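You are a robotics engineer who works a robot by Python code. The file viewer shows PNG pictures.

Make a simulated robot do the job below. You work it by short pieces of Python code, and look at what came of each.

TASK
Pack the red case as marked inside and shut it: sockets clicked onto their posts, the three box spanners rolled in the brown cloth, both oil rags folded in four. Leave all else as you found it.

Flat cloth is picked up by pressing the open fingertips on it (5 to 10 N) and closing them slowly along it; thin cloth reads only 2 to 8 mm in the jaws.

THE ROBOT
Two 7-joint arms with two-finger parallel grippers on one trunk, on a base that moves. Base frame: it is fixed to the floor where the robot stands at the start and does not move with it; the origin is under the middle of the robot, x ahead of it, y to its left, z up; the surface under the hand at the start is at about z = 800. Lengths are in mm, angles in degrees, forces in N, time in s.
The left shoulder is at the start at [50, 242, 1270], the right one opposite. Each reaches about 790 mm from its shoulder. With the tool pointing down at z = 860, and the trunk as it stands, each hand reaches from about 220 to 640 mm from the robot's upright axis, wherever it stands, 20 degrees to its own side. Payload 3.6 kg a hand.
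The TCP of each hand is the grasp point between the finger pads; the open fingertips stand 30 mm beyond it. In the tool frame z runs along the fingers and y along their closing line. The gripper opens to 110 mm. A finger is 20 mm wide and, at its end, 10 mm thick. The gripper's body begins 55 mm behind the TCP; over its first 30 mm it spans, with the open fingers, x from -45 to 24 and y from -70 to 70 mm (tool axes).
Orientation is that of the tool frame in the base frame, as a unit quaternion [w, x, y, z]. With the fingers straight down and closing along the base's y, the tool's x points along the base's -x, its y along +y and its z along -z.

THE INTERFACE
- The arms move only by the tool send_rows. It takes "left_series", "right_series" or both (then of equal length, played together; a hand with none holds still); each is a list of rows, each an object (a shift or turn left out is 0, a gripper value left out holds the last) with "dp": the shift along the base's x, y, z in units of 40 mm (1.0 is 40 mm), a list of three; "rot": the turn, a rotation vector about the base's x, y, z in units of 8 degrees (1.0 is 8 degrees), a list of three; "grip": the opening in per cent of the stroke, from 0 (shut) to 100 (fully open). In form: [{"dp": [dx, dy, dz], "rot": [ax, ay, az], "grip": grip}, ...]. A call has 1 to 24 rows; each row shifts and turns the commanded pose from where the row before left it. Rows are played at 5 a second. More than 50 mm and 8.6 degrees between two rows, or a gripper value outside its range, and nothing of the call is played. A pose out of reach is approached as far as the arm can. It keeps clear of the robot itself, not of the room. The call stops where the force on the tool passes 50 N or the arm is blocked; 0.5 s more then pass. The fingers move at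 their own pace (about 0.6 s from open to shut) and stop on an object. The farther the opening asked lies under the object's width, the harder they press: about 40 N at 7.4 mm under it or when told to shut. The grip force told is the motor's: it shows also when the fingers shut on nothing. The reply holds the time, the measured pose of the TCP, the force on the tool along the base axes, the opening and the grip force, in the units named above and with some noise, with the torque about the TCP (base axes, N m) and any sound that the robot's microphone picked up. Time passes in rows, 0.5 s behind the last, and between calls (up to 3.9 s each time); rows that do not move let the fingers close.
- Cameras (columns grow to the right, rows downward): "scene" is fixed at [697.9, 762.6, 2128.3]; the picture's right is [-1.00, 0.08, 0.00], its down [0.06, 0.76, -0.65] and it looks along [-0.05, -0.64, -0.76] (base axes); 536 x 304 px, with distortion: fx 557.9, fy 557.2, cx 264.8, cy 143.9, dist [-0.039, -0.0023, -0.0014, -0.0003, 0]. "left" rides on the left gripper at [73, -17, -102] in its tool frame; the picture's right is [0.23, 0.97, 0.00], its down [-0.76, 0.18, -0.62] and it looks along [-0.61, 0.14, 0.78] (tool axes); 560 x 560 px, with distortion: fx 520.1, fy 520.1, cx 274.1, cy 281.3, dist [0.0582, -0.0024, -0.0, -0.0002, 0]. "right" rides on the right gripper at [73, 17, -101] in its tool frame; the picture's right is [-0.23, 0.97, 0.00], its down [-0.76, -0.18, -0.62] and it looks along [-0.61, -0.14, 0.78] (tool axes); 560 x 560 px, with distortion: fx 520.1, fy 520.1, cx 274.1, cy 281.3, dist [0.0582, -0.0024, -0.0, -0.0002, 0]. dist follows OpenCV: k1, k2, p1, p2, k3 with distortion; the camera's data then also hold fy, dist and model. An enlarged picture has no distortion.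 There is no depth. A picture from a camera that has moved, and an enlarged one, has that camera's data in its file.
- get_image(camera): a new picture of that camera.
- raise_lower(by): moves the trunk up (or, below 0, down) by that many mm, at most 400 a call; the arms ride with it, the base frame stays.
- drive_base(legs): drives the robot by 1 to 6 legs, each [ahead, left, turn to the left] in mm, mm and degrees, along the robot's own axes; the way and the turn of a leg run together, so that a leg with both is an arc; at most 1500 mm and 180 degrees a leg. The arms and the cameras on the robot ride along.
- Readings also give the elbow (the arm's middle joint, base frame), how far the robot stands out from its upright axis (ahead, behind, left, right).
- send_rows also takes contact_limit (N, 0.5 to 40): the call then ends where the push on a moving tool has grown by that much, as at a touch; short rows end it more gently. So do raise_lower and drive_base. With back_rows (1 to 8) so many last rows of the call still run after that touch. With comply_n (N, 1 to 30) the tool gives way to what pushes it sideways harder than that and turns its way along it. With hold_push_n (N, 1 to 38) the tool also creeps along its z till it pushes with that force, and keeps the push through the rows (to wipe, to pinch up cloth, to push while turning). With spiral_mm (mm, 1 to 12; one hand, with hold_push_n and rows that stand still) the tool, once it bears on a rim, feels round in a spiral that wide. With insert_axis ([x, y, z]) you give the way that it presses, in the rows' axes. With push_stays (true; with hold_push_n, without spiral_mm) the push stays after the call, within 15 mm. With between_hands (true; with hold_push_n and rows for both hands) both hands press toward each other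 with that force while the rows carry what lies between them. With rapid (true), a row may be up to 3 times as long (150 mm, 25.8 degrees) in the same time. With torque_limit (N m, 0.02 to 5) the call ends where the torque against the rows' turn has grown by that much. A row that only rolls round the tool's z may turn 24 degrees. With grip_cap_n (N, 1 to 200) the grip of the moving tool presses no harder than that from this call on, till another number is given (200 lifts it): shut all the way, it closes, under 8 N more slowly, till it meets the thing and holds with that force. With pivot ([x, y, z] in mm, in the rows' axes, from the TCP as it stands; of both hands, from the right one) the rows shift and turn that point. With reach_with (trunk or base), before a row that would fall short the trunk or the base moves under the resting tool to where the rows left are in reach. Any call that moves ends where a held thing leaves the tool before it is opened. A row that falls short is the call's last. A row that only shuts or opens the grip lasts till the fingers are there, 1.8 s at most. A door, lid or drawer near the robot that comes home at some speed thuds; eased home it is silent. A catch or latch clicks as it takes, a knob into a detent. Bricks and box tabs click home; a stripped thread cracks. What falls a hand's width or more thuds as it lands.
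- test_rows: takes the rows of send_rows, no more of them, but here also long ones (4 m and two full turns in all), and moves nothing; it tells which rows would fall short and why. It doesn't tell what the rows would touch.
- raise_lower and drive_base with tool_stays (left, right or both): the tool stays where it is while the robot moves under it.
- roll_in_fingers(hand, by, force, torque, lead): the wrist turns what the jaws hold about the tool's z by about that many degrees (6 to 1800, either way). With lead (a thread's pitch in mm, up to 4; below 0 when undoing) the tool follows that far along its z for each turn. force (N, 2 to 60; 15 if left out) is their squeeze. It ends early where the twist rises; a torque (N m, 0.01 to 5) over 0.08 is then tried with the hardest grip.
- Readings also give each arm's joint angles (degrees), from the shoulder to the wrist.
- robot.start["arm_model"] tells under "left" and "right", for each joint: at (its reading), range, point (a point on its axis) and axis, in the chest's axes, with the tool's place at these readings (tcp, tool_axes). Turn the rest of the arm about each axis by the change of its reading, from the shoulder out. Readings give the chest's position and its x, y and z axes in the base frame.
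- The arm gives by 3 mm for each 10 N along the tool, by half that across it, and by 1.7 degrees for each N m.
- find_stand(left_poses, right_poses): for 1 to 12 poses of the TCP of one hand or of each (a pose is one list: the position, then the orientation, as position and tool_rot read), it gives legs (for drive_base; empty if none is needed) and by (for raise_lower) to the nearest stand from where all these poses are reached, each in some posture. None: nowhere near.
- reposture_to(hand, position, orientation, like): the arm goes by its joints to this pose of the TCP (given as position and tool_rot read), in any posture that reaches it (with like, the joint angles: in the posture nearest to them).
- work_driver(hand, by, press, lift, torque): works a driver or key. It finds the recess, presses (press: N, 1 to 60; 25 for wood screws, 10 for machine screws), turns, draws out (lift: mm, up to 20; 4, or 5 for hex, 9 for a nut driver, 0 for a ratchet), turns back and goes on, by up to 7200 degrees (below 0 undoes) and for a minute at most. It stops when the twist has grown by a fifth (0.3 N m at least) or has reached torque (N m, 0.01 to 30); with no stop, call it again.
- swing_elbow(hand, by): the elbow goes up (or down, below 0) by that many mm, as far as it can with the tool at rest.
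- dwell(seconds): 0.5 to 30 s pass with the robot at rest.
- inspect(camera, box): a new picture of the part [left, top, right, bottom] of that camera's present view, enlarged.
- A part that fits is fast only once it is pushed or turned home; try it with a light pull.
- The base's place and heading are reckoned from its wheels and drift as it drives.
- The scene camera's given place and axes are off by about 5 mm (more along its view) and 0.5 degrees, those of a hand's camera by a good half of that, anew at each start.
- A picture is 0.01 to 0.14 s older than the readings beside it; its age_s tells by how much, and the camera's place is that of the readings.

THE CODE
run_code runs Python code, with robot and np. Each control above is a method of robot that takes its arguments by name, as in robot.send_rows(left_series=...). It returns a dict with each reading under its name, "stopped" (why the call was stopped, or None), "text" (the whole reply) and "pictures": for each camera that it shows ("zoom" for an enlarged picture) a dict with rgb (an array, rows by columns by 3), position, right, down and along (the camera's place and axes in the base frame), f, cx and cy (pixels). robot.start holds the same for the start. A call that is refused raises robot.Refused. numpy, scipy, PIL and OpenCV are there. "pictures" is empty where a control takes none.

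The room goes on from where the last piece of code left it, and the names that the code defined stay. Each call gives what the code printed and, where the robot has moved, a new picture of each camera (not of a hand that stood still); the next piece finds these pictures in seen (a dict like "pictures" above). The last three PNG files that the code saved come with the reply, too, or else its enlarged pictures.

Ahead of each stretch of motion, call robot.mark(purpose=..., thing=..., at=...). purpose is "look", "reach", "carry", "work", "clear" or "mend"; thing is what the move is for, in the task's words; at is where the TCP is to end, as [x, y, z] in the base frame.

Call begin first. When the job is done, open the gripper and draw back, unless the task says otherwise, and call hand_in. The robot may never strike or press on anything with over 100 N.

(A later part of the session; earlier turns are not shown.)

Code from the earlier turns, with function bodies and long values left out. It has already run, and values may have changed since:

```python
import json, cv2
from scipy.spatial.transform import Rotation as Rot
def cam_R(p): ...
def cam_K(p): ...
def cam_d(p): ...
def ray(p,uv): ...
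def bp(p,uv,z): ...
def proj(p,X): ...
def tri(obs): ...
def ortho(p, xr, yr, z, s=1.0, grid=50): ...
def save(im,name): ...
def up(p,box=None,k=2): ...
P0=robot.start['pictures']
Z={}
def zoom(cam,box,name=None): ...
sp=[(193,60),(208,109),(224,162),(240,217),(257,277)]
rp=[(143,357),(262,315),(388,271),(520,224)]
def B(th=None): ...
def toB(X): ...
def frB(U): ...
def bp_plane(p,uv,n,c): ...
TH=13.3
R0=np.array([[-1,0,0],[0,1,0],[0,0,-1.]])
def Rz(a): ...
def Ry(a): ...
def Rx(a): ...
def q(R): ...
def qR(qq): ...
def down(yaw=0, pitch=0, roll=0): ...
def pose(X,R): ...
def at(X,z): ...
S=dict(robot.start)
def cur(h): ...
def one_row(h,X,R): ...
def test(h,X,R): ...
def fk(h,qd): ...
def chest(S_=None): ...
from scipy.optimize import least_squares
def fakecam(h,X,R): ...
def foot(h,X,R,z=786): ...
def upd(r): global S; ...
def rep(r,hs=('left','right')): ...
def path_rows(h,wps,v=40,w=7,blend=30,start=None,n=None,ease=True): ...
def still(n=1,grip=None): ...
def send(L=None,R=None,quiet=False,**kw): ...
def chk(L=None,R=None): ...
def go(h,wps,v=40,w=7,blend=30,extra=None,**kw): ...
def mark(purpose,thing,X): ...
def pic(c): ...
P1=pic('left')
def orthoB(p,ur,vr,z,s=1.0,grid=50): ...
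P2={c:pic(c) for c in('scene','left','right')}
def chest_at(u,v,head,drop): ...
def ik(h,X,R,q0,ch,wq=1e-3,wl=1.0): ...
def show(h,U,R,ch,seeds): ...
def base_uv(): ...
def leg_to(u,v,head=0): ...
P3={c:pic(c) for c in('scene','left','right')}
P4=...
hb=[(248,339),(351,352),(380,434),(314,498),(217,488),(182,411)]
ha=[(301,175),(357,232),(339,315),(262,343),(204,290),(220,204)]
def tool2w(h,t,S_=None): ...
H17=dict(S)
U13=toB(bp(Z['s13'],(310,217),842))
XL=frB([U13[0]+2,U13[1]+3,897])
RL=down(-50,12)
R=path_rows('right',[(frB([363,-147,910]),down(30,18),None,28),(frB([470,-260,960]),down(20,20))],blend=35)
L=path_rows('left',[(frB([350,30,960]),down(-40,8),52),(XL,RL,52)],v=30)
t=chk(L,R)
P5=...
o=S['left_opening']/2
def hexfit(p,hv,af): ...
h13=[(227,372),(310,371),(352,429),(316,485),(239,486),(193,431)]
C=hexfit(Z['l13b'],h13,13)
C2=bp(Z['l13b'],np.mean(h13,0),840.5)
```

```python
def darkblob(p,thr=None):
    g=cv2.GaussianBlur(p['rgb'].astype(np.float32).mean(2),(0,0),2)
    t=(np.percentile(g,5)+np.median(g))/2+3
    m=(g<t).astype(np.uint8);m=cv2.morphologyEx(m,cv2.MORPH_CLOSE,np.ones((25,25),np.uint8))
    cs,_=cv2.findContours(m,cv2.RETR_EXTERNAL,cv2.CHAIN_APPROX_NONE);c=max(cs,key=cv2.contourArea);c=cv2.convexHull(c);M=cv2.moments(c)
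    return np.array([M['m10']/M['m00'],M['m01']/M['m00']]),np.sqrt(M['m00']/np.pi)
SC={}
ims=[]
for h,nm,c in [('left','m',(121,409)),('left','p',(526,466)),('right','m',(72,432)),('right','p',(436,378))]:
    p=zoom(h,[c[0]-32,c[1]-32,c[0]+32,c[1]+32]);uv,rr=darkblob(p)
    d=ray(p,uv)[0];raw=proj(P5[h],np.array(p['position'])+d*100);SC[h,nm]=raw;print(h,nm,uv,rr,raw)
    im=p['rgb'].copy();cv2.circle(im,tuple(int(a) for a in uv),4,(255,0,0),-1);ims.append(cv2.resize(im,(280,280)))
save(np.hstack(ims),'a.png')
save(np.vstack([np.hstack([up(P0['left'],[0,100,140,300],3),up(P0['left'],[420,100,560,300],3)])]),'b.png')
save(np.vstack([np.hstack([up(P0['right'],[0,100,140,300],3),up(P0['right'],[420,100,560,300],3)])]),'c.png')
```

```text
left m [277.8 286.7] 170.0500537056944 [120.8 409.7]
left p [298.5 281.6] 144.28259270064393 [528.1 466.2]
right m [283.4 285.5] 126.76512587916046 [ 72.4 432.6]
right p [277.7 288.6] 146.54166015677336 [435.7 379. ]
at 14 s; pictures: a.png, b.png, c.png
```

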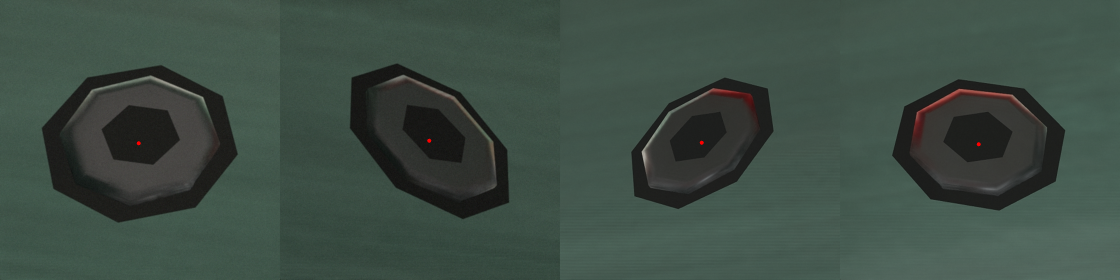

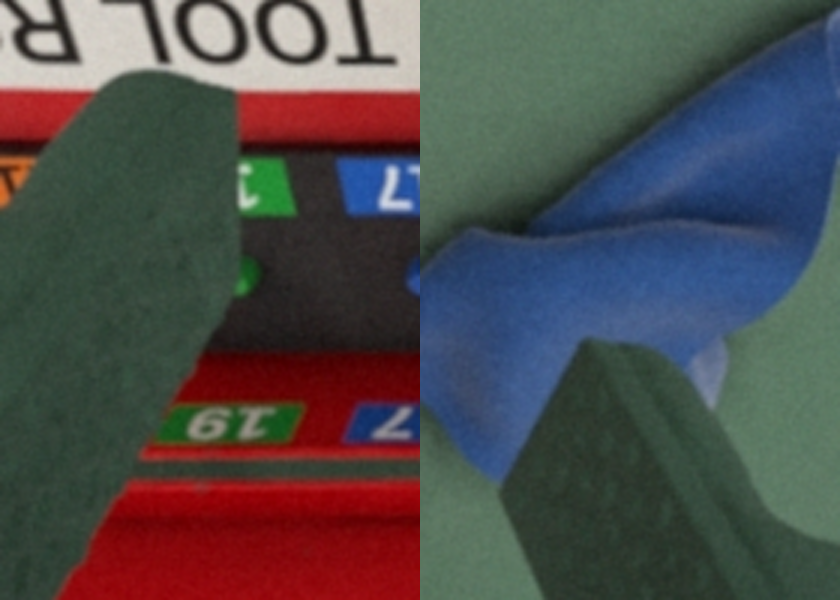

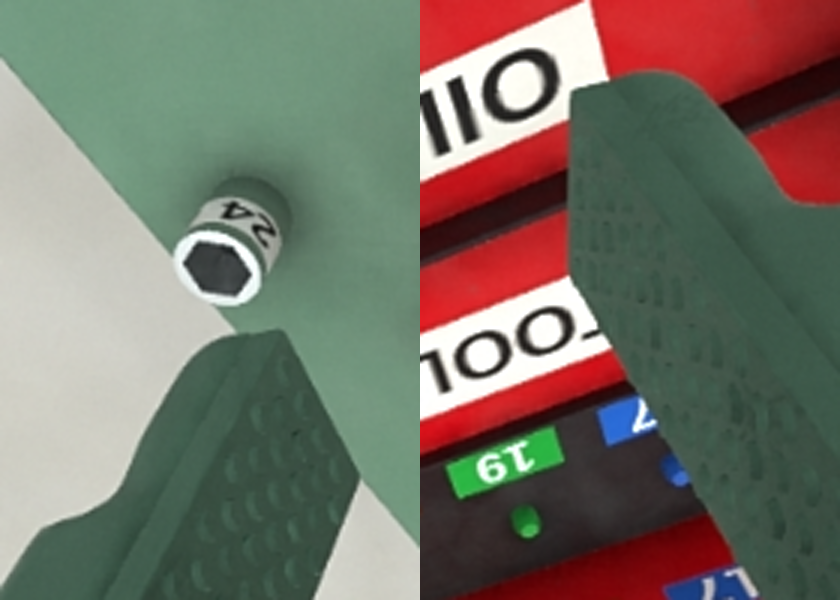

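```python
import copy
def adj(p,dt,dr):
    """camera p with its mount corrected by dt (mm), dr (deg), both in the camera's own axes"""
    M=cam_R(p);d=dict(p);d['position']=np.array(p['position'])+np.array(dt)@M
    M2=Rot.from_rotvec(dr,degrees=True).as_matrix().T@M;d['right'],d['down'],d['along']=M2
    return d
def wmove(p,dt,dr,c=None):
    R=Rot.from_rotvec(dr,degrees=True).as_matrix();d=dict(p);c=np.array(p['position']) if c is None else np.array(c)
    d['position']=c+R@(np.array(p['position'])-c)+dt
    for k in('right','down','along'):d[k]=R@np.array(p[k])
    return d
def z2raw(pz,praw,uv): return proj(praw,np.array(praw['position'])+ray(dict(pz),uv)[0]*100)
GF=[('left','n',-1,110,(79,131)),('left','f',-1,110,(79.7,197.3)),('left','n',1,110,(474.3,213)),('left','f',1,110,(446.7,264)),
('right','n',-1,110,(94.3,210)),('right','f',-1,110,(120,259)),('right','n',1,110,(470.3,130.7)),('right','f',1,110,(470,190.7)),
('left','n',1,51.9,z2raw(Z['lf'],P5['left'],(467,226))),('left','f',1,51.9,z2raw(Z['lf'],P5['left'],(426,316))),('left','n',-1,51.9,z2raw(Z['lf'],P5['left'],(150,163))),
('right','n',-1,56.2,z2raw(Z['rf'],P4['right'],(95,226))),('right','f',-1,56.2,z2raw(Z['rf'],P4['right'],(128,310))),('right','n',1,56.2,z2raw(Z['rf'],P4['right'],(415,158)))]
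TC={h:fakecam(h,np.zeros(3),np.eye(3)) for h in('left','right')}
# observations: (camera, view id, stand, picture, point, uv)
OB=[]
def ob(cam,view,stand,p,**pts):
    for k,uv in pts.items(): OB.append((cam,view,stand,p,k,np.array(uv,float)))
ob('scene',0,0,Z['s_post'],p27=sp[0],p24=sp[1],p21=sp[2],p19=sp[3],p17=sp[4])
ob('right',0,0,Z['r_post'],p27=rp[0],p24=rp[1],p21=rp[2],p19=rp[3])
ob('left',0,0,Z['l_post'],p19=(52,227),p17=(205,227))
ob('scene',0,0,Z['s_sock'],s27=(134,201),s21=(295,187),s24=(389,75),cfr=(462,190))
ob('right',0,0,Z['r_sock'],s27=(447,428),s21=(364,252),s24=(101.5,155),cfr=(356,72))
ob('scene',0,0,Z['s13'],s17=(189,68),s13=(310,217));ob('scene',0,0,Z['s_front'],cfl=(231,231),cflb=(214,288))
ob('right',0,0,Z['r_front'],s17=(163,64));ob('right',2,0,P2['right'],s17=(339,68),s21=(130,307),cfr=(121,250))
ob('right',3,1,Z['r17a'],s17=np.mean(ha,0));ob('right',3,1,P3['right'],cfr=(43,185));ob('right',4,1,Z['r17b'],s17=np.mean(hb,0))
ob('left',5,1,Z['l13b'],s13=np.mean(h13,0));ob('left',4,1,P4['left'],cfl=(143,125),cflb=(169,75),bfr=(333,354))
ob('left',0,0,P0['left'],bfr=(395,77));ob('left',2,0,P2['left'],bfr=(99,16),bfl=(211,288),wnr=(293,333));ob('left',1,0,P1,bfl=(223,191),wnr=(291,237),bnl=(481,158));ob('left',3,1,P3['left'],bnl=(381,262),wnr=(146,306))
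HEX=[('right',4,1,Z['r17b'],hb,17,'s17'),('right',3,1,Z['r17a'],ha,17,'s17'),('left',5,1,Z['l13b'],h13,13,'s13')]
def calib(verbose=True):
    names=sorted({o[4] for o in OB});views=sorted({(o[0],o[1]) for o in OB if o[0]!='scene'});stands=sorted({o[2] for o in OB}-{0})
    X0=np.array([tri([(o[3],o[5]) for o in OB if o[4]==n])[0] for n in names])
    def unpack(x):
        m={'left':x[0:6],'right':x[6:12],'scene':x[12:18]};g=x[18:24];i=24
        v={k:x[i+6*j:i+6*j+6] for j,k in enumerate(views)};i+=6*len(views)
        st={k:x[i+3*j:i+3*j+3] for j,k in enumerate(stands)};i+=3*len(stands)
        return m,g,v,st,dict(zip(names,x[i:].reshape(-1,3)))
    def camof(o,m,v,st):
        p=adj(o[3],m[o[0]][:3],m[o[0]][3:])
        if o[0]!='scene':
            p=wmove(p,v[o[0],o[1]][:3],v[o[0],o[1]][3:])
            if o[2]: s=st[o[2]];p=wmove(p,np.array([s[0],s[1],0]),[0,0,s[2]],[0,0,0])
        return p
    def f(x):
        m,g,v,st,X=unpack(x);r=[]
        for h in('left','right'): r+=list(m[h]/[3,3,4,.5,.5,.5])
        r+=list(m['scene']/[5,5,8,.5,.5,.5])
        for k in v:r+=list(v[k]/[2,2,2,.25,.25,.25])
        for k in st:r+=list(st[k]/[3,3,.3])
        r+=list((g-[9.5,30,0,24,24,-65])/[1,.7,.5,1.5,20,20])
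        C={h:adj(TC[h],m[h][:3],m[h][3:]) for h in TC}
        for h,k,s,o,uv in GF: r+=list((proj(C[h],[g[0] if k=='n' else -g[0],s*(o/2+g[2]),g[1]])-uv)/1.5)
        for (h,k),uv in SC.items(): r+=list((proj(C[h],[g[3],g[4]*(1 if k=='p' else -1),g[5]])-uv)/1.0)
        for o in OB:
            p=camof(o,m,v,st);r+=list((proj(p,X[o[4]])-o[5])/max(1.5,1.0*p['f']/900))
        for o in HEX:
            p=camof(o,m,v,st);H=bp(p,o[4],X[o[6]][2]);r.append((np.linalg.norm(H-H.mean(0),axis=1).mean()/(o[5]/3**.5)-1)/(.01 if o[1]>3 else .015))
        zs=[X[n][2] for n in names if n[0]=='s'];r+=list((np.array(zs)-np.mean(zs))/1.)
        zs=[X[n][2] for n in names if n[0]=='p'];r+=list((np.array(zs)-np.mean(zs))/.5)
        zs=[X[n][2]-(2 if n[0] in 'bw' else 0) for n in names if n[0] in 'bw' or n=='cflb'];r+=list((np.array(zs)-np.mean(zs))/1.)
        r.append((X['cfl'][2]-X['cfr'][2])/.5)
        return np.array(r)
    x0=np.r_[np.zeros(18),[9.5,30,0,24,24,-65],np.zeros(6*len(views)+3*len(stands)),X0.ravel()]
    s=least_squares(f,x0,loss='soft_l1',f_scale=2);m,g,v,st,X=unpack(s.x)
    if verbose:
        np.set_printoptions(precision=2);print('cost',s.cost,len(s.fun),m,g,st)
        for k in v:print(k,v[k])
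        for n in names:print(n,toB(X[n]))
        np.set_printoptions(precision=1)
    return m,g,v,st,X
MC,GG,VV,ST,XX=calib()
```

```text
cost 21.20193381667456 228 {'left': array([-1.62, -1.87,  0.37,  0.  , -0.07,  0.58]), 'right': array([-1.12,  0.02, -8.08, -0.25,  0.1 , -0.14]), 'scene': array([-1.3 , -0.66,  2.45,  0.19,  0.06,  0.23])} [  9.62  30.01   0.76  23.41  25.09 -63.78] {1: array([ 1.57, -1.29,  0.12])}
('left', 0) [-0.66  0.19 -0.71  0.13  0.21 -0.28]
('left', 1) [-0.7   0.11  0.34  0.06  0.11  0.09]
('left', 2) [-0.77 -0.27 -0.32 -0.    0.11 -0.06]
('left', 3) [ 0.   -0.38 -0.87 -0.16  0.01 -0.  ]
('left', 4) [-1.04 -0.22 -1.19 -0.04  0.18  0.01]
('left', 5) [-1.75  1.63 -1.64  0.07  0.09  0.02]
('right', 0) [ 0.05  0.45  1.43  0.12 -0.26 -0.01]
('right', 2) [ 1.24  0.28  1.78 -0.06 -0.28  0.05]
('right', 3) [ 0.91 -0.46 -0.1  -0.03 -0.09  0.  ]
('right', 4) [ 2.99 -1.05  1.45 -0.01 -0.13 -0.06]
bfl [652.9  521.49 806.09]
bfr [647.3  239.74 806.27]
bnl [331.58 529.21 806.07]
cfl [412.79  83.38 884.91]
cflb [412.45  84.8  803.84]
cfr [ 408.01 -372.08  884.84]
p17 [768.21 -43.14 825.05]
p19 [ 766.99 -112.96  825.01]
p21 [ 766.43 -182.94  825.03]
p24 [ 766.2  -253.28  825.02]
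p27 [ 766.23 -323.06  824.99]
s13 [339.79 -30.07 848.65]
s17 [ 363.16 -149.48  848.03]
s21 [ 488.27 -431.63  848.32]
s24 [ 404.68 -498.54  848.31]
s27 [ 581.72 -451.4   848.52]
wnr [579.39 616.32 806.1 ]
at 14 s; pictures: none, as the robot has not moved
```

```python
def cc(h,p): return adj(p,MC[h][:3],MC[h][3:])
def w2tool(h,X,S_=None):
    S_=S_ or S;return (np.array(X)-np.array(S_[h+'_position']))@qR(S_[h+'_tool_rot'])
hh=[(215,440),(347,441),(373,488),(311,524),(214,522),(180,484)]
def hexpose(p,hv,af):
    r=af/3**.5;best=None
    for sg in(1,-1):
        P=np.array([[r*np.cos(sg*np.pi/3*i),r*np.sin(sg*np.pi/3*i),0] for i in range(6)])
        n,rv,tv,er=cv2.solvePnPGeneric(P,np.array(hv,float),cam_K(p),cam_d(p),flags=cv2.SOLVEPNP_IPPE)
        for a,b,e in zip(rv,tv,er):
            Rm=cv2.Rodrigues(a)[0];ax=Rm[:,2]@cam_R(p);ax*=np.sign(ax[2]);X=np.array(p['position'])+b.ravel()@cam_R(p)
            if best is None or ax[2]>best[1][2]:best=(X,ax,float(np.ravel(e)[0]))
    return best
X,ax,e=hexpose(cc('right',Z['r17h']),hh,17);print(toB(X),toB(ax)*100,e,'TCP',toB(H17['right_position']))
p=cc('right',Z['r17h'])
for zb in(796,798,800,802):print(zb,np.linalg.norm(bp(p,(252,37),zb)[:2]-X[:2]))
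p=cc('left',Z['l13b']);C=hexfit(p,h13,13);print(toB(C),toB(bp(p,np.mean(h13,0),848.5)))
for zb in(796,798,800,802,804):print(zb,np.linalg.norm(bp(p,(297,54),zb)[:2]-C[:2]))
```

```text
[ 355.1 -149.3  848.9] [ 3.7 -3.7 99.9] 5.65091301820453 TCP [ 364.7 -144.3  829.3]
796 7.79328638068216
798 9.472816168839591
800 11.168889353257459
802 12.874969602347074
[340.1 -31.5 850.5] [341.1 -32.5 848.5]
796 8.760408806615189
798 9.75336395923671
800 10.746863702431748
802 11.740769787835132
804 12.734987076484662
at 14 s; pictures: none, as the robot has not moved
```

```python
G=frB([339,-30.3,837]);RL=down(-50,20)
rows=path_rows('left',[(frB([339,-29,868]),down(-50,17),48),(G,RL,48)],v=26)
t=chk(L=rows);print(t)
if 'every row' in t:
    mark('reach','socket 13',G)
    r=send(L=rows+still(1)+still(1,0))
    Z['l13h']=zoom('left',[160,100,400,340]);H13=dict(S)
```

```text
every row is in reach
t 15.8 stopped: None
  left uvz [338.2 -29.8 836.6] ypr [-50.2  20.2   0.2] F [-0.  -0.2 -0.1] T [0.02, -0.02, 0.03] open 22.6 ff 40.1 j [97, 29, -104, 140, 80, -89, 92]
  extra {'left_mean force': [-0.04, -0.14, 0.02], 'right_mean force': [-0.08, 0.05, -0.87], "left joints allow a turn about the tool's z of": [310.0, -80.0]}
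at 16 s; pictures: scene, left, 084_zoom.png
```

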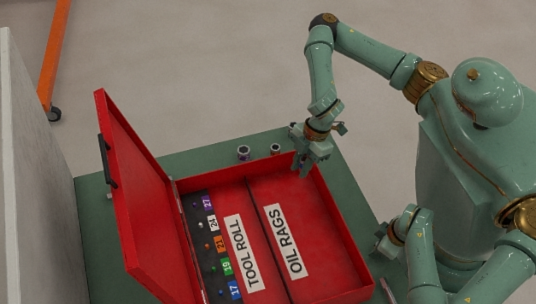

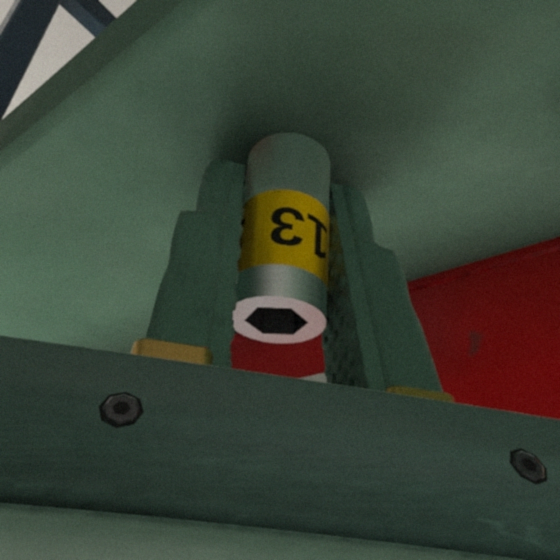

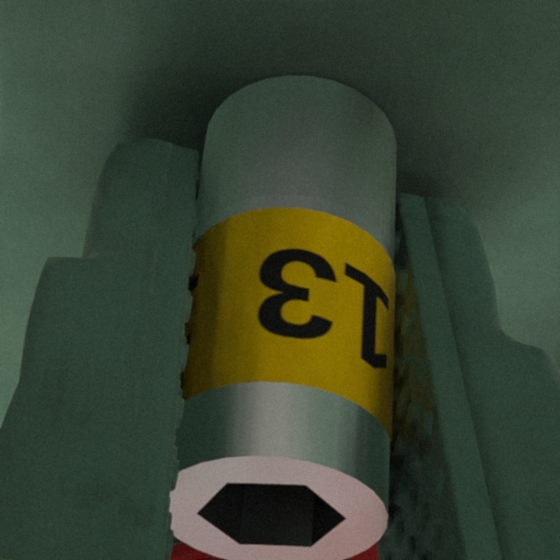

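```python
print('edge',toB(bp(cc('scene',P0['scene']),[(323,119),(400,262)],800)))
XL=frB([500,110,965])
L=path_rows('left',[(frB([340,-28,915]),down(-48,18),None,28),(XL,down(-12,20))],blend=35)
R=path_rows('right',[(frB([590,-140,950]),down(12,20))],n=len(L))
t=chk(L,R);print(t)
if 'every row' in t:
    mark('carry','sockets 13 and 17',XL);send(L,R)
    P6={c:pic(c) for c in('left','right')}
    mark('carry','socket 17',frB([680,-95,950]))
    r=upd(robot.drive_base(legs=[leg_to(85,-30)]));rep(r);print(base_uv())
```

```text
edge [[ 289.1 -532.8  800. ]
 [ 291.4   13.   800. ]]
every row is in reach
t 18.9 stopped: None
  left uvz [500.6 110.5 965.2] ypr [-12.2  19.7  -0.1] F [ 0.1 -0.  -1.1] T [0.0, 0.0, 0.0] open 22.6 ff 40.1 j [118, 49, -97, 121, 111, -93, 88]
  right uvz [ 589.8 -140.1  950.5] ypr [11.8 20.1  0.3] F [-0.1  0.2 -1.1] T [-0.02, -0.04, -0.01] open 23.0 ff 39.8 j [115, 23, -99, 93, -123, 88, -146]
  extra {"left joints allow a turn about the tool's z of": [270.0, -90.0], "right joints allow a turn about the tool's z of": [340.0, -30.0]}
t 20.9 stopped: None
  left uvz [588.2 151.7 965.8] ypr [-12.5  19.7  -0.1] F [-0.1 -0.3 -1.3] T [0.03, -0.02, 0.03] open 22.6 ff 40.0 j [118, 49, -97, 121, 111, -93, 88]
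  right uvz [676.5 -99.4 950.5] ypr [11.5 20.1  0.3] F [-0.  -0.1 -1.1] T [0.02, -0.01, 0.0] open 23.0 ff 40.5 j [115, 23, -99, 93, -123, 88, -146]
[ 83.9 -35.   -0.2]
at 21 s; pictures: scene, right, left
```

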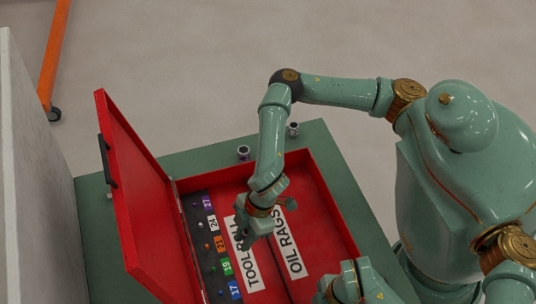

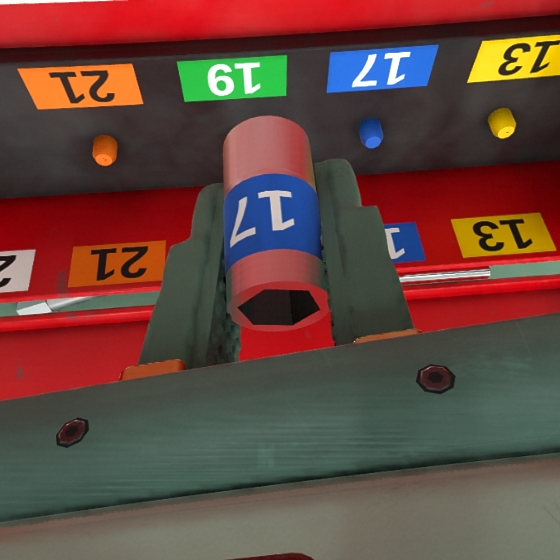

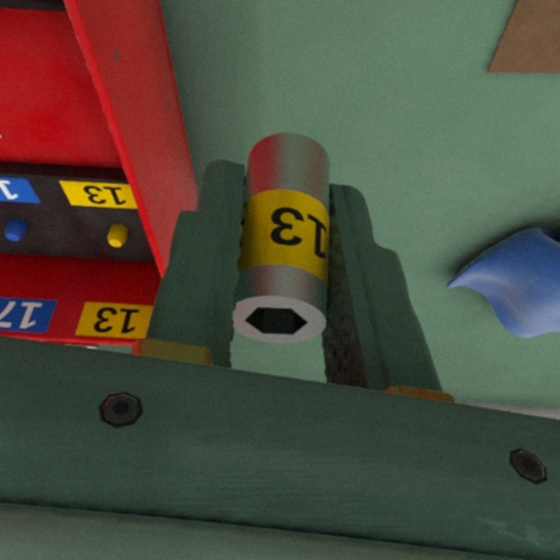

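```python
Z['a']=zoom('right',[340,85,540,185]);Z['b']=zoom('right',[55,100,155,200]);Z['h']=zoom('right',[155,105,395,345])
```

```text
at 21 s; pictures: 092_zoom.png, 093_zoom.png, 094_zoom.png
```

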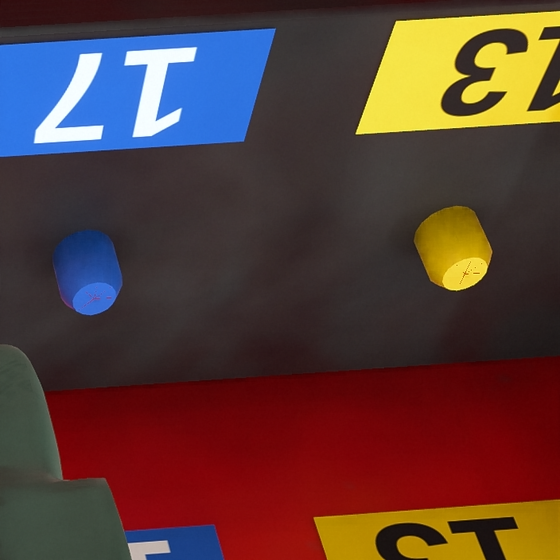

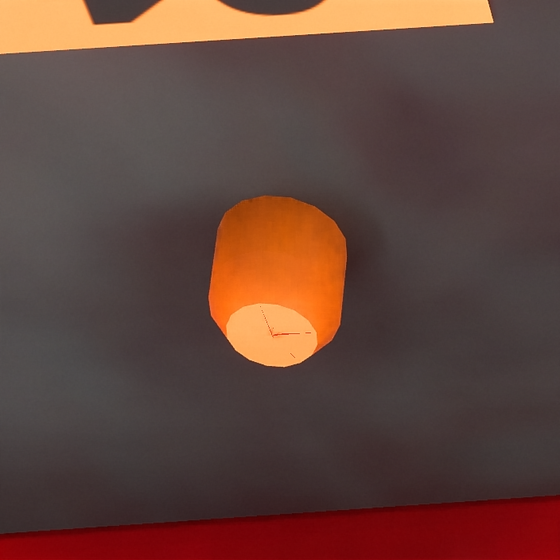

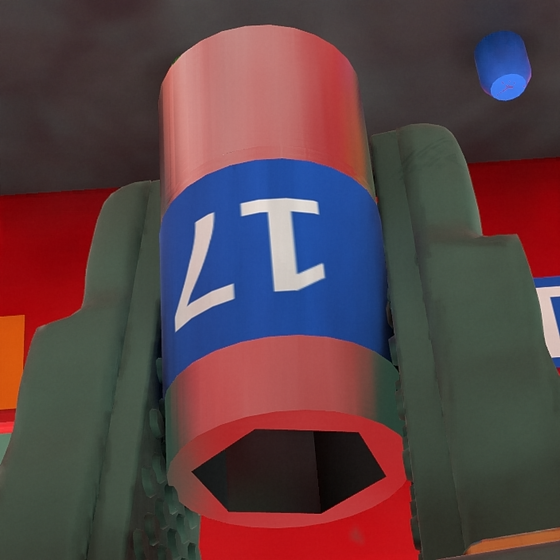

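```python
def circ_dist(p,uvs,c,ax,R):
    d=ray(p,uvs);o=np.array(p['position']);t=((c-o)@ax)/(d@ax);X=o+d*t[:,None];e=X-c;n=np.linalg.norm(e,axis=1)
    Xn=c+e/n[:,None]*R
    # pixel distance to the nearest point of the projected circle
    a=np.cross(ax,[1,0,0]);a/=np.linalg.norm(a);b=np.cross(ax,a);ph=np.linspace(0,2*np.pi,721)
    C=proj(p,c+R*(np.outer(np.cos(ph),a)+np.outer(np.sin(ph),b)));out=[]
    for uv,s in zip(np.array(uvs,float),np.sign(n-R)):
        i=min(np.argmin(np.linalg.norm(C-uv,axis=1)),719);tt=C[i+1]-C[i];tt/=np.linalg.norm(tt);w=uv-C[i];out.append(s*abs(w[0]*tt[1]-w[1]*tt[0]))
    return np.array(out)
def sockfit(h,p,hv,af,bot,top,R=None,Hh=None,axs=3.):
    X,ax0,e=hexpose(p,hv,af);hv=np.array(hv,float)
    def un(x):
        ax=np.array([x[3]/57.3,x[4]/57.3,1]);return x[:3],ax/np.linalg.norm(ax)
    def hexp(c,ax,ph,sg):
        a=np.cross(ax,[1,0,0]);a/=np.linalg.norm(a);b=np.cross(ax,a);an=ph+sg*np.arange(6)*np.pi/3
        return c+af/3**.5*(np.outer(np.cos(an),a)+np.outer(np.sin(an),b))
    e0=[(np.abs(proj(p,hexp(X,np.array([0,0,1.]),ph,sg))-hv).sum(),ph,sg) for ph in np.arange(0,6.28,.05) for sg in(1,-1)];_,ph0,sg=min(e0)
    def f(x):
        c,ax=un(x);r=list((proj(p,hexp(c,ax,x[5],sg))-hv).ravel())
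        r+=list(circ_dist(p,bot,c-ax*x[6],ax,x[7]))+list(circ_dist(p,top,c,ax,x[7]))
        r+=[x[3]/axs,x[4]/axs]
        if Hh:r.append((x[6]-Hh)/.2)
        return np.array(r)
    s=least_squares(f,np.r_[X,0,0,ph0,50,R or max(11.6,af*.7)],loss='soft_l1',f_scale=2,diff_step=None,x_scale=[1,1,1,1,1,.02,1,.3]);c,ax=un(s.x)
    b=c-ax*s.x[6];print('top',toB(c),'bottom',toB(b),'tilt(u,v)',toB(ax)[:2]*57.3,'H %.1f R %.2f rms %.1f'%(s.x[6],s.x[7],np.sqrt(np.mean(s.fun**2))),'bottom-TCP',toB(b-np.array(S[h+'_position'])))
    return w2tool(h,b),ax@qR(S[h+'_tool_rot'])
HB={}
HB['right']=sockfit('right',cc('right',Z['h']),[(255,429),(359,432),(386,477),(321,514),(223,512),(191,472)],17,[(175,62),(200,41),(232,28),(262,25),(295,29),(325,42),(345,62)],[(167,478),(406,463),(290,410),(280,528)])
def posts(h,obs):
    """obs: [(picture,uv,index)] ; the height from the 70 mm pitch"""
    def P(z):return np.array([bp(cc(h,p),uv,z) for p,uv,i in obs])
    o=obs[0][0]['position'];zc=cc(h,obs[0][0])['position'][2];Q=P(825);k=np.linalg.norm(Q[0]-Q[-1])/(70*abs(obs[0][2]-obs[-1][2]))
    z=zc-(zc-825)/k;Q=P(z);print('posts',toB(Q).round(1).tolist());return Q
Q=posts('right',[(Z['b'],(273,335),2),(Z['a'],(95,298),4),(Z['a'],(465,273),5)])
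p=cc('right',Z['b']);z=Q[0][2]
print('top dia',np.linalg.norm(np.diff(bp(p,[(226,330),(317,340)],z),axis=0)),'dia',np.linalg.norm(np.diff(bp(p,[(208,298),(342,315)],z-4),axis=0)))
for dz in(10,12,14,16):print(dz,np.linalg.norm(bp(p,(275,196),z-dz)[:2]-Q[0][:2]))
```

```text
top [ 669.8 -101.   968.3] bottom [ 669.7 -100.4  917.7] tilt(u,v) [ 0.1 -0.6] H 50.6 R 11.78 rms 1.2 bottom-TCP [ -6.7  -1.  -32.8]
posts [[761.9, -179.3, 823.8], [761.4, -39.0, 823.8], [761.1, 30.7, 823.8]]
top dia 8.003894378369683 dia 11.88982925886877
10 7.594099377562164
12 5.713529666424119
14 3.8723210634961545
16 2.172945665531188
at 21 s; pictures: none, as the robot has not moved
```

```python
def upright(h,yaw):
    """tool orientation near the present one, with the given yaw, in which the held socket stands upright"""
    R=cur(h)[1];ax=R@HB[h][1];c=np.cross(ax,[0,0,1]);R=Rot.from_rotvec(c).as_matrix()@R
    e=Rot.from_matrix(Rz(-TH)@R@R0.T).as_euler('ZYX',degrees=True)
    return Rz(yaw-e[0])@R
def over(h,post,gap,R): return np.array(post)+[0,0,gap]-R@HB[h][0]
RR=upright('right',10);X=over('right',Q[1],22,RR)
rows=path_rows('right',[(X+frB([-12,-6,25]),RR),(X,RR,None,20)],v=32)
t=chk(R=rows);print(t)
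if 'every row' in t:
    mark('carry','socket 17',over('right',Q[1],-12,RR));send(R=rows)
    p=pic('right');print(proj(cc('right',p),Q))
```

```text
every row is in reach
t 22.5 stopped: None
  right uvz [767.7 -36.9 878.2] ypr [10.1 20.  -0.4] F [-0.3  0.3 -0.9] T [-0.01, -0.04, -0.01] open 23.0 ff 39.8 j [104, 1, -100, 52, -120, 80, -158]
  extra {"right joints allow a turn about the tool's z of": [340.0, -10.0]}
[[-228.   129.3]
 [ 258.7   98.5]
 [ 492.4   77.9]]
at 22 s; pictures: scene, right
```

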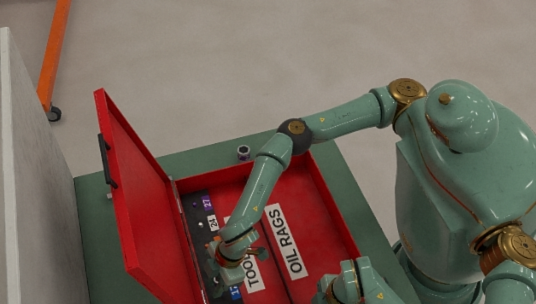

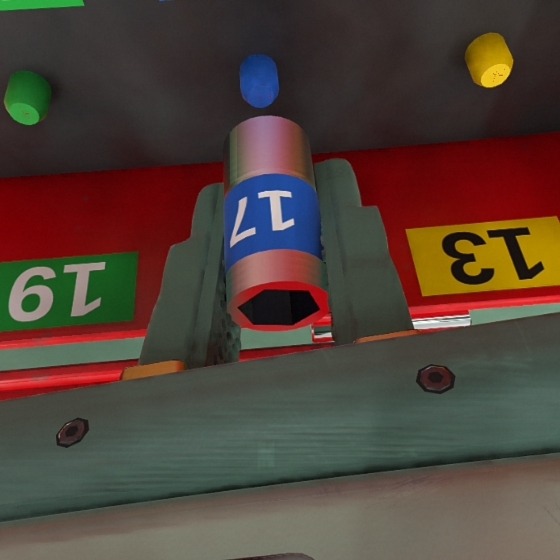

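```python
Z['a']=zoom('right',[205,40,315,150]);Z['b']=zoom('right',[445,15,535,105]);Z['c']=zoom('right',[0,55,90,145])
```

```text
at 22 s; pictures: 099_zoom.png, 100_zoom.png, 101_zoom.png
```

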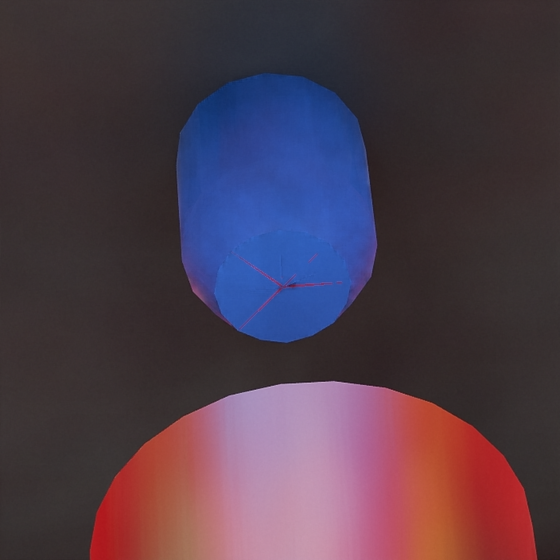

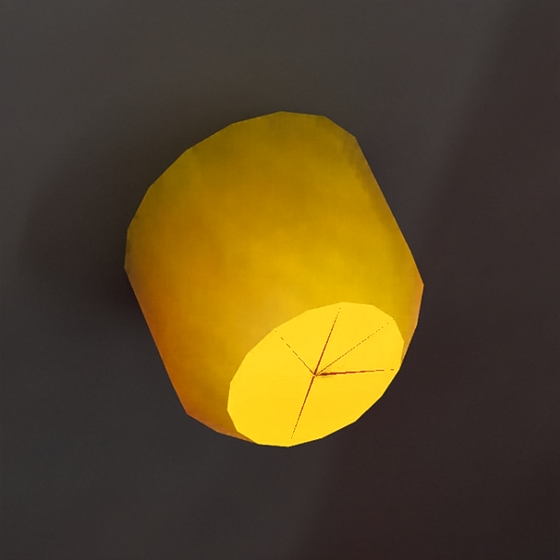

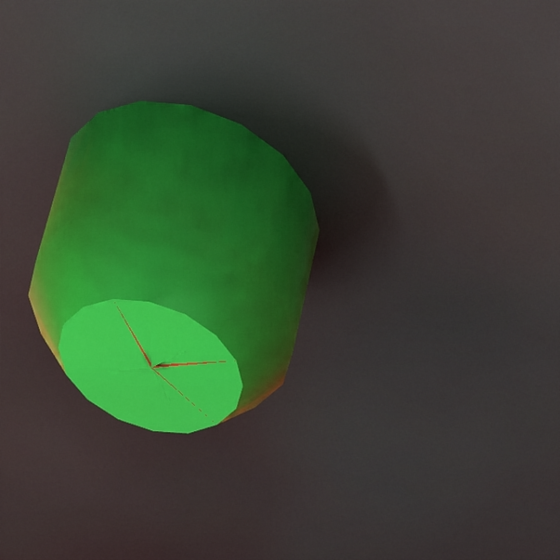

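```python
Q=posts('right',[(Z['c'],(153,367),3),(Z['a'],(283,288),4),(Z['b'],(315,375),5)])
print('socket bottom',toB(tool2w('right',HB['right'][0])))
def press(h,post,F=36):
    R=cur(h)[1];X=over(h,post,-1,R);K='L' if h=='left' else 'R'
    mark('work','socket',over(h,post,-12,R))
    r=send(**{K:path_rows(h,[(over(h,post,6,R),R,None,14),(X,R,None,7)],blend=3,ease=False)},contact_limit=8)
    print('bottom',toB(tool2w(h,HB[h][0])-post))
    r=send(**{K:still(3)},hold_push_n=F,spiral_mm=3,insert_axis=[0,0,-1])
    print('bottom',toB(tool2w(h,HB[h][0])-post));print(r['text'][-700:])
    return r
r=press('right',Q[1])
```

```text
posts [[761.3, -108.7, 823.7], [761.0, -38.5, 823.7], [760.5, 31.3, 823.7]]
socket bottom [761.  -38.1 845.4]
t 23.9 stopped: None
  right uvz [768.5 -38.1 856. ] ypr [10.1 20.  -0.4] F [-0.7  0.2 -0.3] T [0.0, -0.06, 0.0] open 23.0 ff 39.8 j [102, 1, -101, 51, -121, 78, -158]
  extra {"right joints allow a turn about the tool's z of": [340.0, -10.0]}
bottom [ 0.9 -0.9 -0.5]
t 29.2 stopped: stopped in row 3 (right hand): it sank and bears again, or is held from two sides; the commanded pose is now the measured one
  right uvz [768.3 -37.  843.9] ypr [10.1 19.4 -0.4] F [-5.4 -0.5  1.3] T [-0.02, 0.14, 0.01] open 23.0 ff 40.0 j [100, 0, -101, 49, -120, 77, -158]
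  extra {'left_mean force': [0.06, -0.16, -1.14], 'right_mean force': [0.73, 0.14, 9.94], "right joints allow a turn about the tool's z of": [340.0, -10.0], 'the right tool went since the first touch': [0.2, 0.1, -7.8], 'heard': 'snap', 'stopped in row 3 (right hand)': 'it sank and bears again, or is held from two sides; the commanded pose is now the measured one'}
bottom [  0.3   0.2 -12.5]
t_torque: [-0.02, 0.14, 0.01]
right_opening: 23.0
right_finger_force: 40.0
right_joint angles: [100.5, -0.3, -101.4, 48.7, -120.0, 76.6, -158.3]
right_elbow: [541.2, -121.0, 1074.1]
right joints allow a turn about the tool's z of: [340.0, -10.0]
the right tool went since the first touch: [0.2, 0.1, -7.8]
trunk travel left (down, up): [-215.0, 548.0]
robot x, y, heading: [89.6, -14.9, 13.1]
stands out: [710.0, 310.0, 530.0, 300.0]
chest position: [169.2, 7.8, 1100.9]
chest axes: [[0.9452, 0.2269, -0.2348], [-0.2335, 0.9724, -0.0002], [0.2283, 0.055, 0.972]]
heard: snap
stopped in row 3 (right hand): it sank and bears again, or is held from two sides; the commanded pose is now the measured one
at 29 s; pictures: scene, right
```

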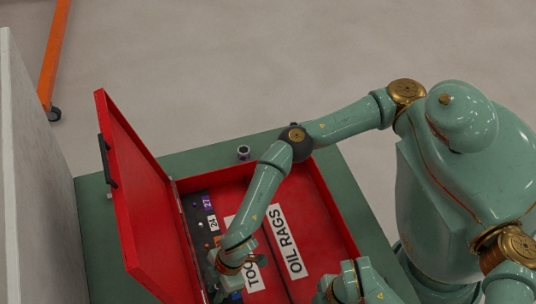

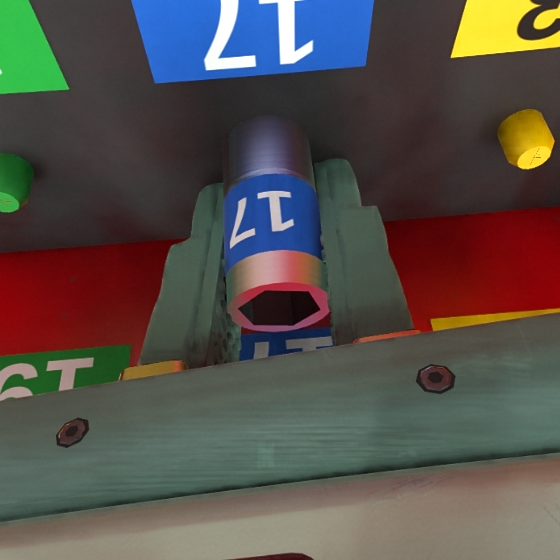

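```python
def pull(h,post,d=1.6):
    K='L' if h=='left' else 'R'
    mark('work','socket',np.array(S[h+'_position']))
    r=send(**{K:[{'dp':[0,0,d/80]}]*2+still(2)},contact_limit=4)
    print('bottom',toB(tool2w(h,HB[h][0])-post))
    return r
r=pull('right',Q[1])
```

```text
t 30.2 stopped: None
  right uvz [768.3 -37.  843.9] ypr [10.  19.5 -0.3] F [-4.4 -0.2  0.2] T [-0.02, 0.1, -0.01] open 23.0 ff 40.4 j [100, 0, -101, 49, -120, 76, -158]
  extra {'left_mean force': [0.03, -0.11, -1.01], 'right_mean force': [-4.34, -1.09, 0.06], "right joints allow a turn about the tool's z of": [340.0, -10.0]}
bottom [  0.3   0.2 -12.5]
at 30 s; pictures: scene
```

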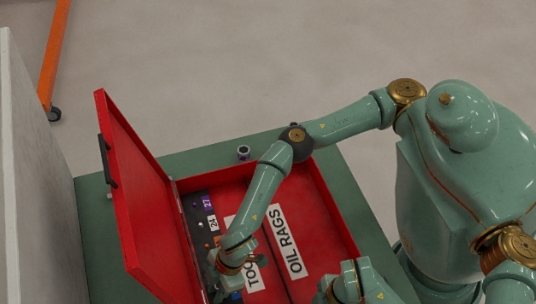

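```python
r=send(R=[{'dp':[0,0,1/40]}]*2+still(2),contact_limit=3);print(toB(tool2w('right',HB['right'][0])-Q[1]))
```

```text
t 31.2 stopped: stopped in row 2 (right hand): the force on the tool changed by as much as was asked; the commanded pose now lies on the row's line, as far along as the tool got
  right uvz [768.3 -37.  843.9] ypr [10.1 19.6 -0.4] F [-4.5 -0.7 -1.3] T [0.0, 0.06, -0.01] open 23.0 ff 39.7 j [100, 0, -102, 49, -120, 76, -158]
  extra {"right joints allow a turn about the tool's z of": [340.0, -10.0], 'stopped in row 2 (right hand)': "the force on the tool changed by as much as was asked; the commanded pose now lies on the row's line, as far along as the tool got"}
[  0.3   0.2 -12.6]
at 31 s; pictures: scene
```

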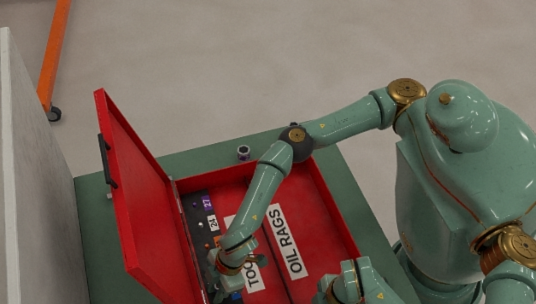

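```python
Z['h']=zoom('left',[165,115,405,355]);Z['a']=zoom('left',[60,170,170,280])
```

```text
at 31 s; pictures: 109_zoom.png, 110_zoom.png
```

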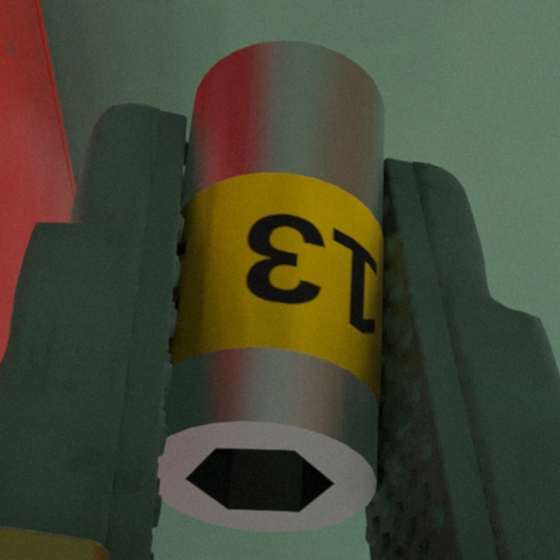

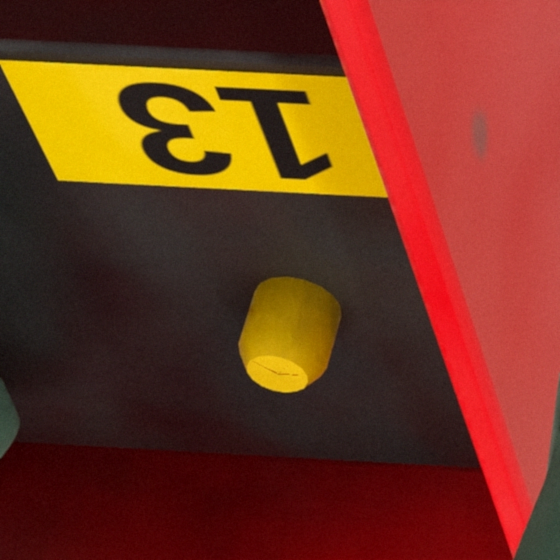

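```python
HB['left']=sockfit('left',cc('left',Z['h']),[(216,448),(298,451),(333,483),(304,513),(221,509),(186,478)],13,[(200,79),(225,56),(255,44),(285,41),(320,47),(355,64),(375,85)],[(375,484),(270,421),(270,532),(185,430)])
Pq=bp(cc('left',Z['a']),(276,373),824);print(toB(Pq))
RL=upright('left',-10);XL=over('left',Pq,24,RL)
p0=toB(S['right_position'])
XR=frB([399,-494,905])
R=still(1,44)+path_rows('right',[(frB(p0+[-12,-2,62]),down(10,20),44,28),(frB([640,-210,950]),down(5,18),62),(frB([450,-450,945]),down(0,13),62),(XR,down(0,12),62,28)],blend=35)
L=still(5)+path_rows('left',[(XL+frB([-60,25,60]),RL),(XL+frB([-8,2,18]),RL),(XL,RL,None,20)],v=26)
t=chk(L,R);print(len(L),len(R),t)
if 'every row' in t:
    mark('carry','socket 13',over('left',Pq,-12,RL));send(L,R)
    Z['a']=zoom('left',[225,35,335,145]);Z['b']=zoom('right',[190,30,370,210])
```

```text
top [590.4 152.  979.4] bottom [590.6 151.8 928.9] tilt(u,v) [-0.3  0.2] H 50.4 R 11.57 rms 1.8 bottom-TCP [  2.4  -0.6 -36.8]
[782.2  24.7 824. ]
17 20 every row is in reach
t 38.1 stopped: None
  left uvz [780.1  24.6 884.5] ypr [-10.1  19.1   0. ] F [-1.5 -0.1 -1.8] T [-0.01, 0.07, 0.05] open 22.6 ff 39.8 j [102, 7, -94, 54, 103, -83, 62]
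  right uvz [ 400.8 -494.4  905. ] ypr [-0.  12.2 -0.2] F [-0.1  0.2  0. ] T [-0.03, -0.03, -0.01] open 62.0 ff 0.0 j [43, 126, -54, 136, -98, 51, -172]
  extra {"left joints allow a turn about the tool's z of": [230.0, -110.0], "right joints allow a turn about the tool's z of": [350.0, 0.0]}
at 38 s; pictures: scene, right, left, 113_zoom.png, 114_zoom.png
```

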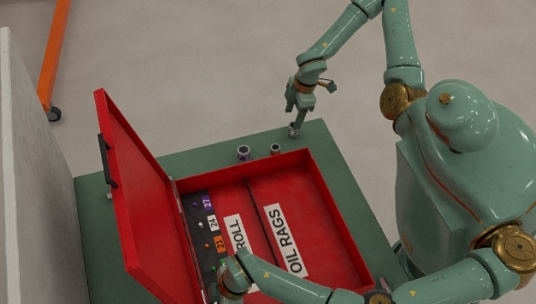

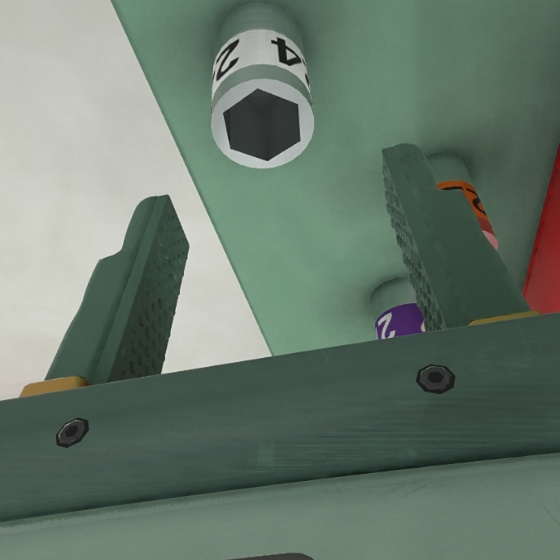

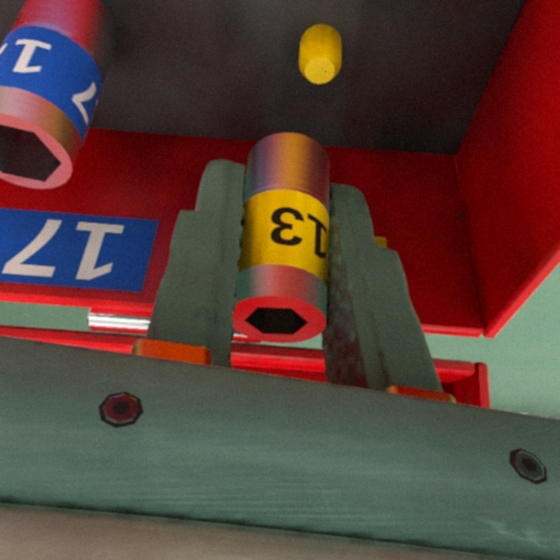

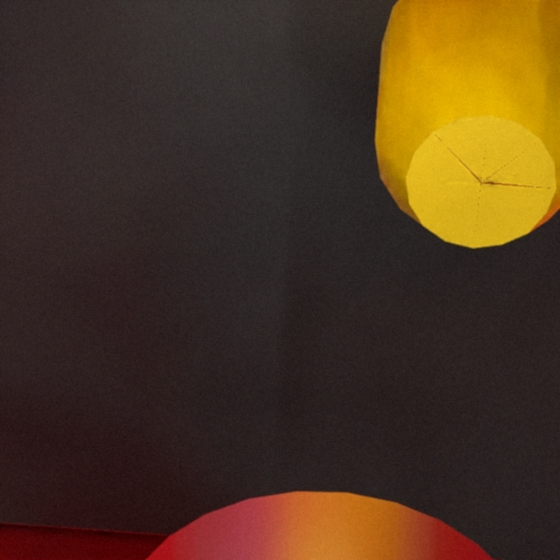

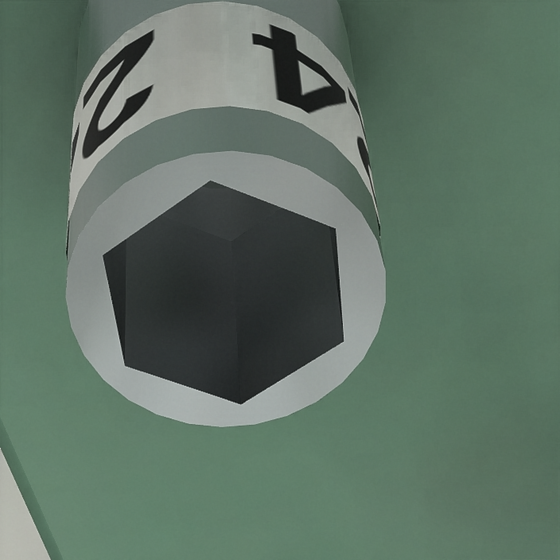

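```python
pl=cc('left',Z['a'])
for z in(820,824,828,832,836):
    c=bp(pl,(483,182),z);print(z,toB(c),2*np.linalg.norm(bp(pl,[(406,188),(556,175),(483,116),(478,248)],z)-c,axis=1).round(2))
prev=fakecam('left',frB([588.2,151.9,965.7]),down(-12.5,19.7));prev=cc('left',prev)
X,e=tri([(pl,(483,182)),(prev,proj(prev,Pq))]);print(toB(X),e)
C24=hexfit(cc('right',Z['b']),[(211,180),(336,229),(344,341),(241,404),(125,366),(103,256)],24);print('24',toB(C24),np.linalg.norm(bp(cc('right',Z['b']),[(66,292),(386,290)],C24[2])-C24,axis=1))
Z['c']=zoom('left',[0,80,120,200]);Z['d']=zoom('left',[280,15,360,95])
```

```text
820 [771.3  32.  820. ] [8.9 8.4 8.5 8.9]
824 [768.5  31.7 824. ] [8.7 8.2 8.2 8.6]
828 [765.7  31.5 828. ] [8.4 7.9 8.  8.4]
832 [762.8  31.3 832. ] [8.1 7.7 7.7 8.1]
836 [760.   31.1 836. ] [7.9 7.4 7.5 7.9]
[760.9  32.3 837.4] [2.0, 2.0]
24 [ 400.9 -496.9  846. ] [16.9 16.9]
at 38 s; pictures: 116_zoom.png, 117_zoom.png
```

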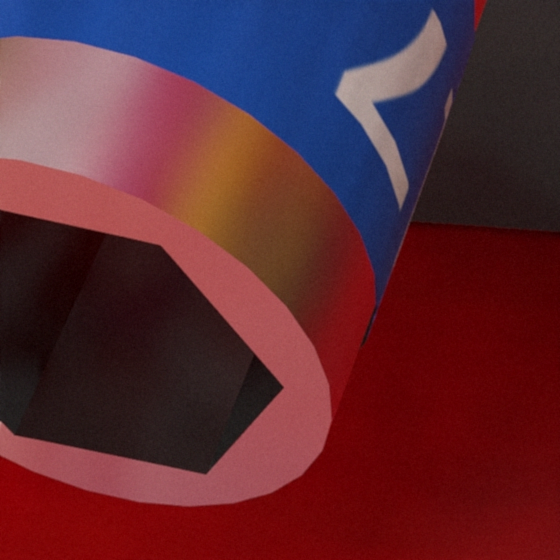

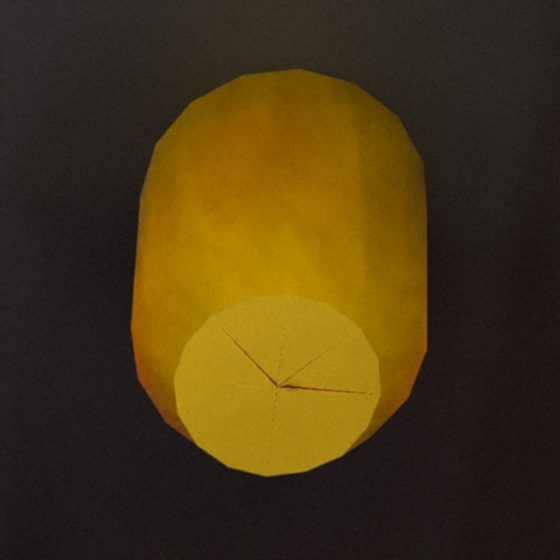

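```python
pd=cc('left',Z['d']);pc_=cc('left',Z['c'])
for z in(826,828,830,832,834):
    c=bp(pd,(278,386),z);H=bp(pc_,[(160,244),(283,387),(207,474),(14,434)],z+38.4);c17=(H[0]+H[3])/2
    print(z,toB(c),toB(c17),'pitch %.1f'%np.linalg.norm((c-c17)[:2]),'hexr',np.linalg.norm(H-c17,axis=1).round(2),'topdia %.2f'%np.linalg.norm(np.diff(bp(pd,[(174,392),(381,380)],z),axis=0)))
print('socket bottom',toB(tool2w('left',HB['left'][0])))
```

```text
826 [767.1  31.6 826. ] [769.2 -41.3 864.4] pitch 72.9 hexr [ 9.9 10.1 10.1  9.9] topdia 8.28
828 [765.7  31.4 828. ] [767.2 -39.9 866.4] pitch 71.3 hexr [9.7 9.9 9.8 9.7] topdia 8.15
830 [764.3  31.3 830. ] [765.1 -38.4 868.4] pitch 69.8 hexr [9.5 9.7 9.6 9.5] topdia 8.02
832 [762.9  31.2 832. ] [763.1 -37.  870.4] pitch 68.2 hexr [9.3 9.5 9.4 9.3] topdia 7.89
834 [761.4  31.1 834. ] [761.  -35.5 872.4] pitch 66.6 hexr [9.1 9.2 9.2 9.1] topdia 7.76
socket bottom [782.2  24.3 847.7]
at 38 s; pictures: none, as the robot has not moved
```

```python
Q13=frB([764.5,31.3,829.7]);RL=cur('left')[1]
L=path_rows('left',[(over('left',Q13,17,RL),RL)],v=10)
G=C24+frB([-1,0,-12]);RR=down(-12,20)
R=path_rows('right',[(G+[0,0,35],down(-8,17),58),(G,RR,58)],v=26)+still(1)+still(1,0)
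t=chk(L,R);print(t)
if 'every row' in t:
    mark('reach','socket 24',G);send(L,R)
    Z['d']=zoom('left',[240,65,340,165]);Z['h']=zoom('right',[150,105,410,365])
    print(proj(cc('left',Z['d']),Q13),toB(tool2w('left',HB['left'][0])-Q13))
```

```text
every row is in reach
t 39.8 stopped: None
  left uvz [763.3  31.8 883.8] ypr [-10.1  19.4  -0.1] F [ 0.1 -0.2 -1.3] T [0.03, 0.0, 0.02] open 22.6 ff 39.9 j [102, 12, -95, 63, 102, -84, 67]
  right uvz [ 400.4 -497.   833.9] ypr [-12.   19.9   0.1] F [ 1.2 -0.8  2. ] T [0.01, 0.0, 0.02] open 32.8 ff 40.5 j [44, 118, -70, 138, -133, 42, -133]
  extra {'left_mean force': [0.08, -0.11, -1.02], 'right_mean force': [0.25, -0.32, 0.5], "left joints allow a turn about the tool's z of": [240.0, -120.0], "right joints allow a turn about the tool's z of": [360.0, -90.0]}
[281.5 307.9] [ 1.   0.  17.3]
at 40 s; pictures: scene, right, left, 120_zoom.png, 121_zoom.png
```

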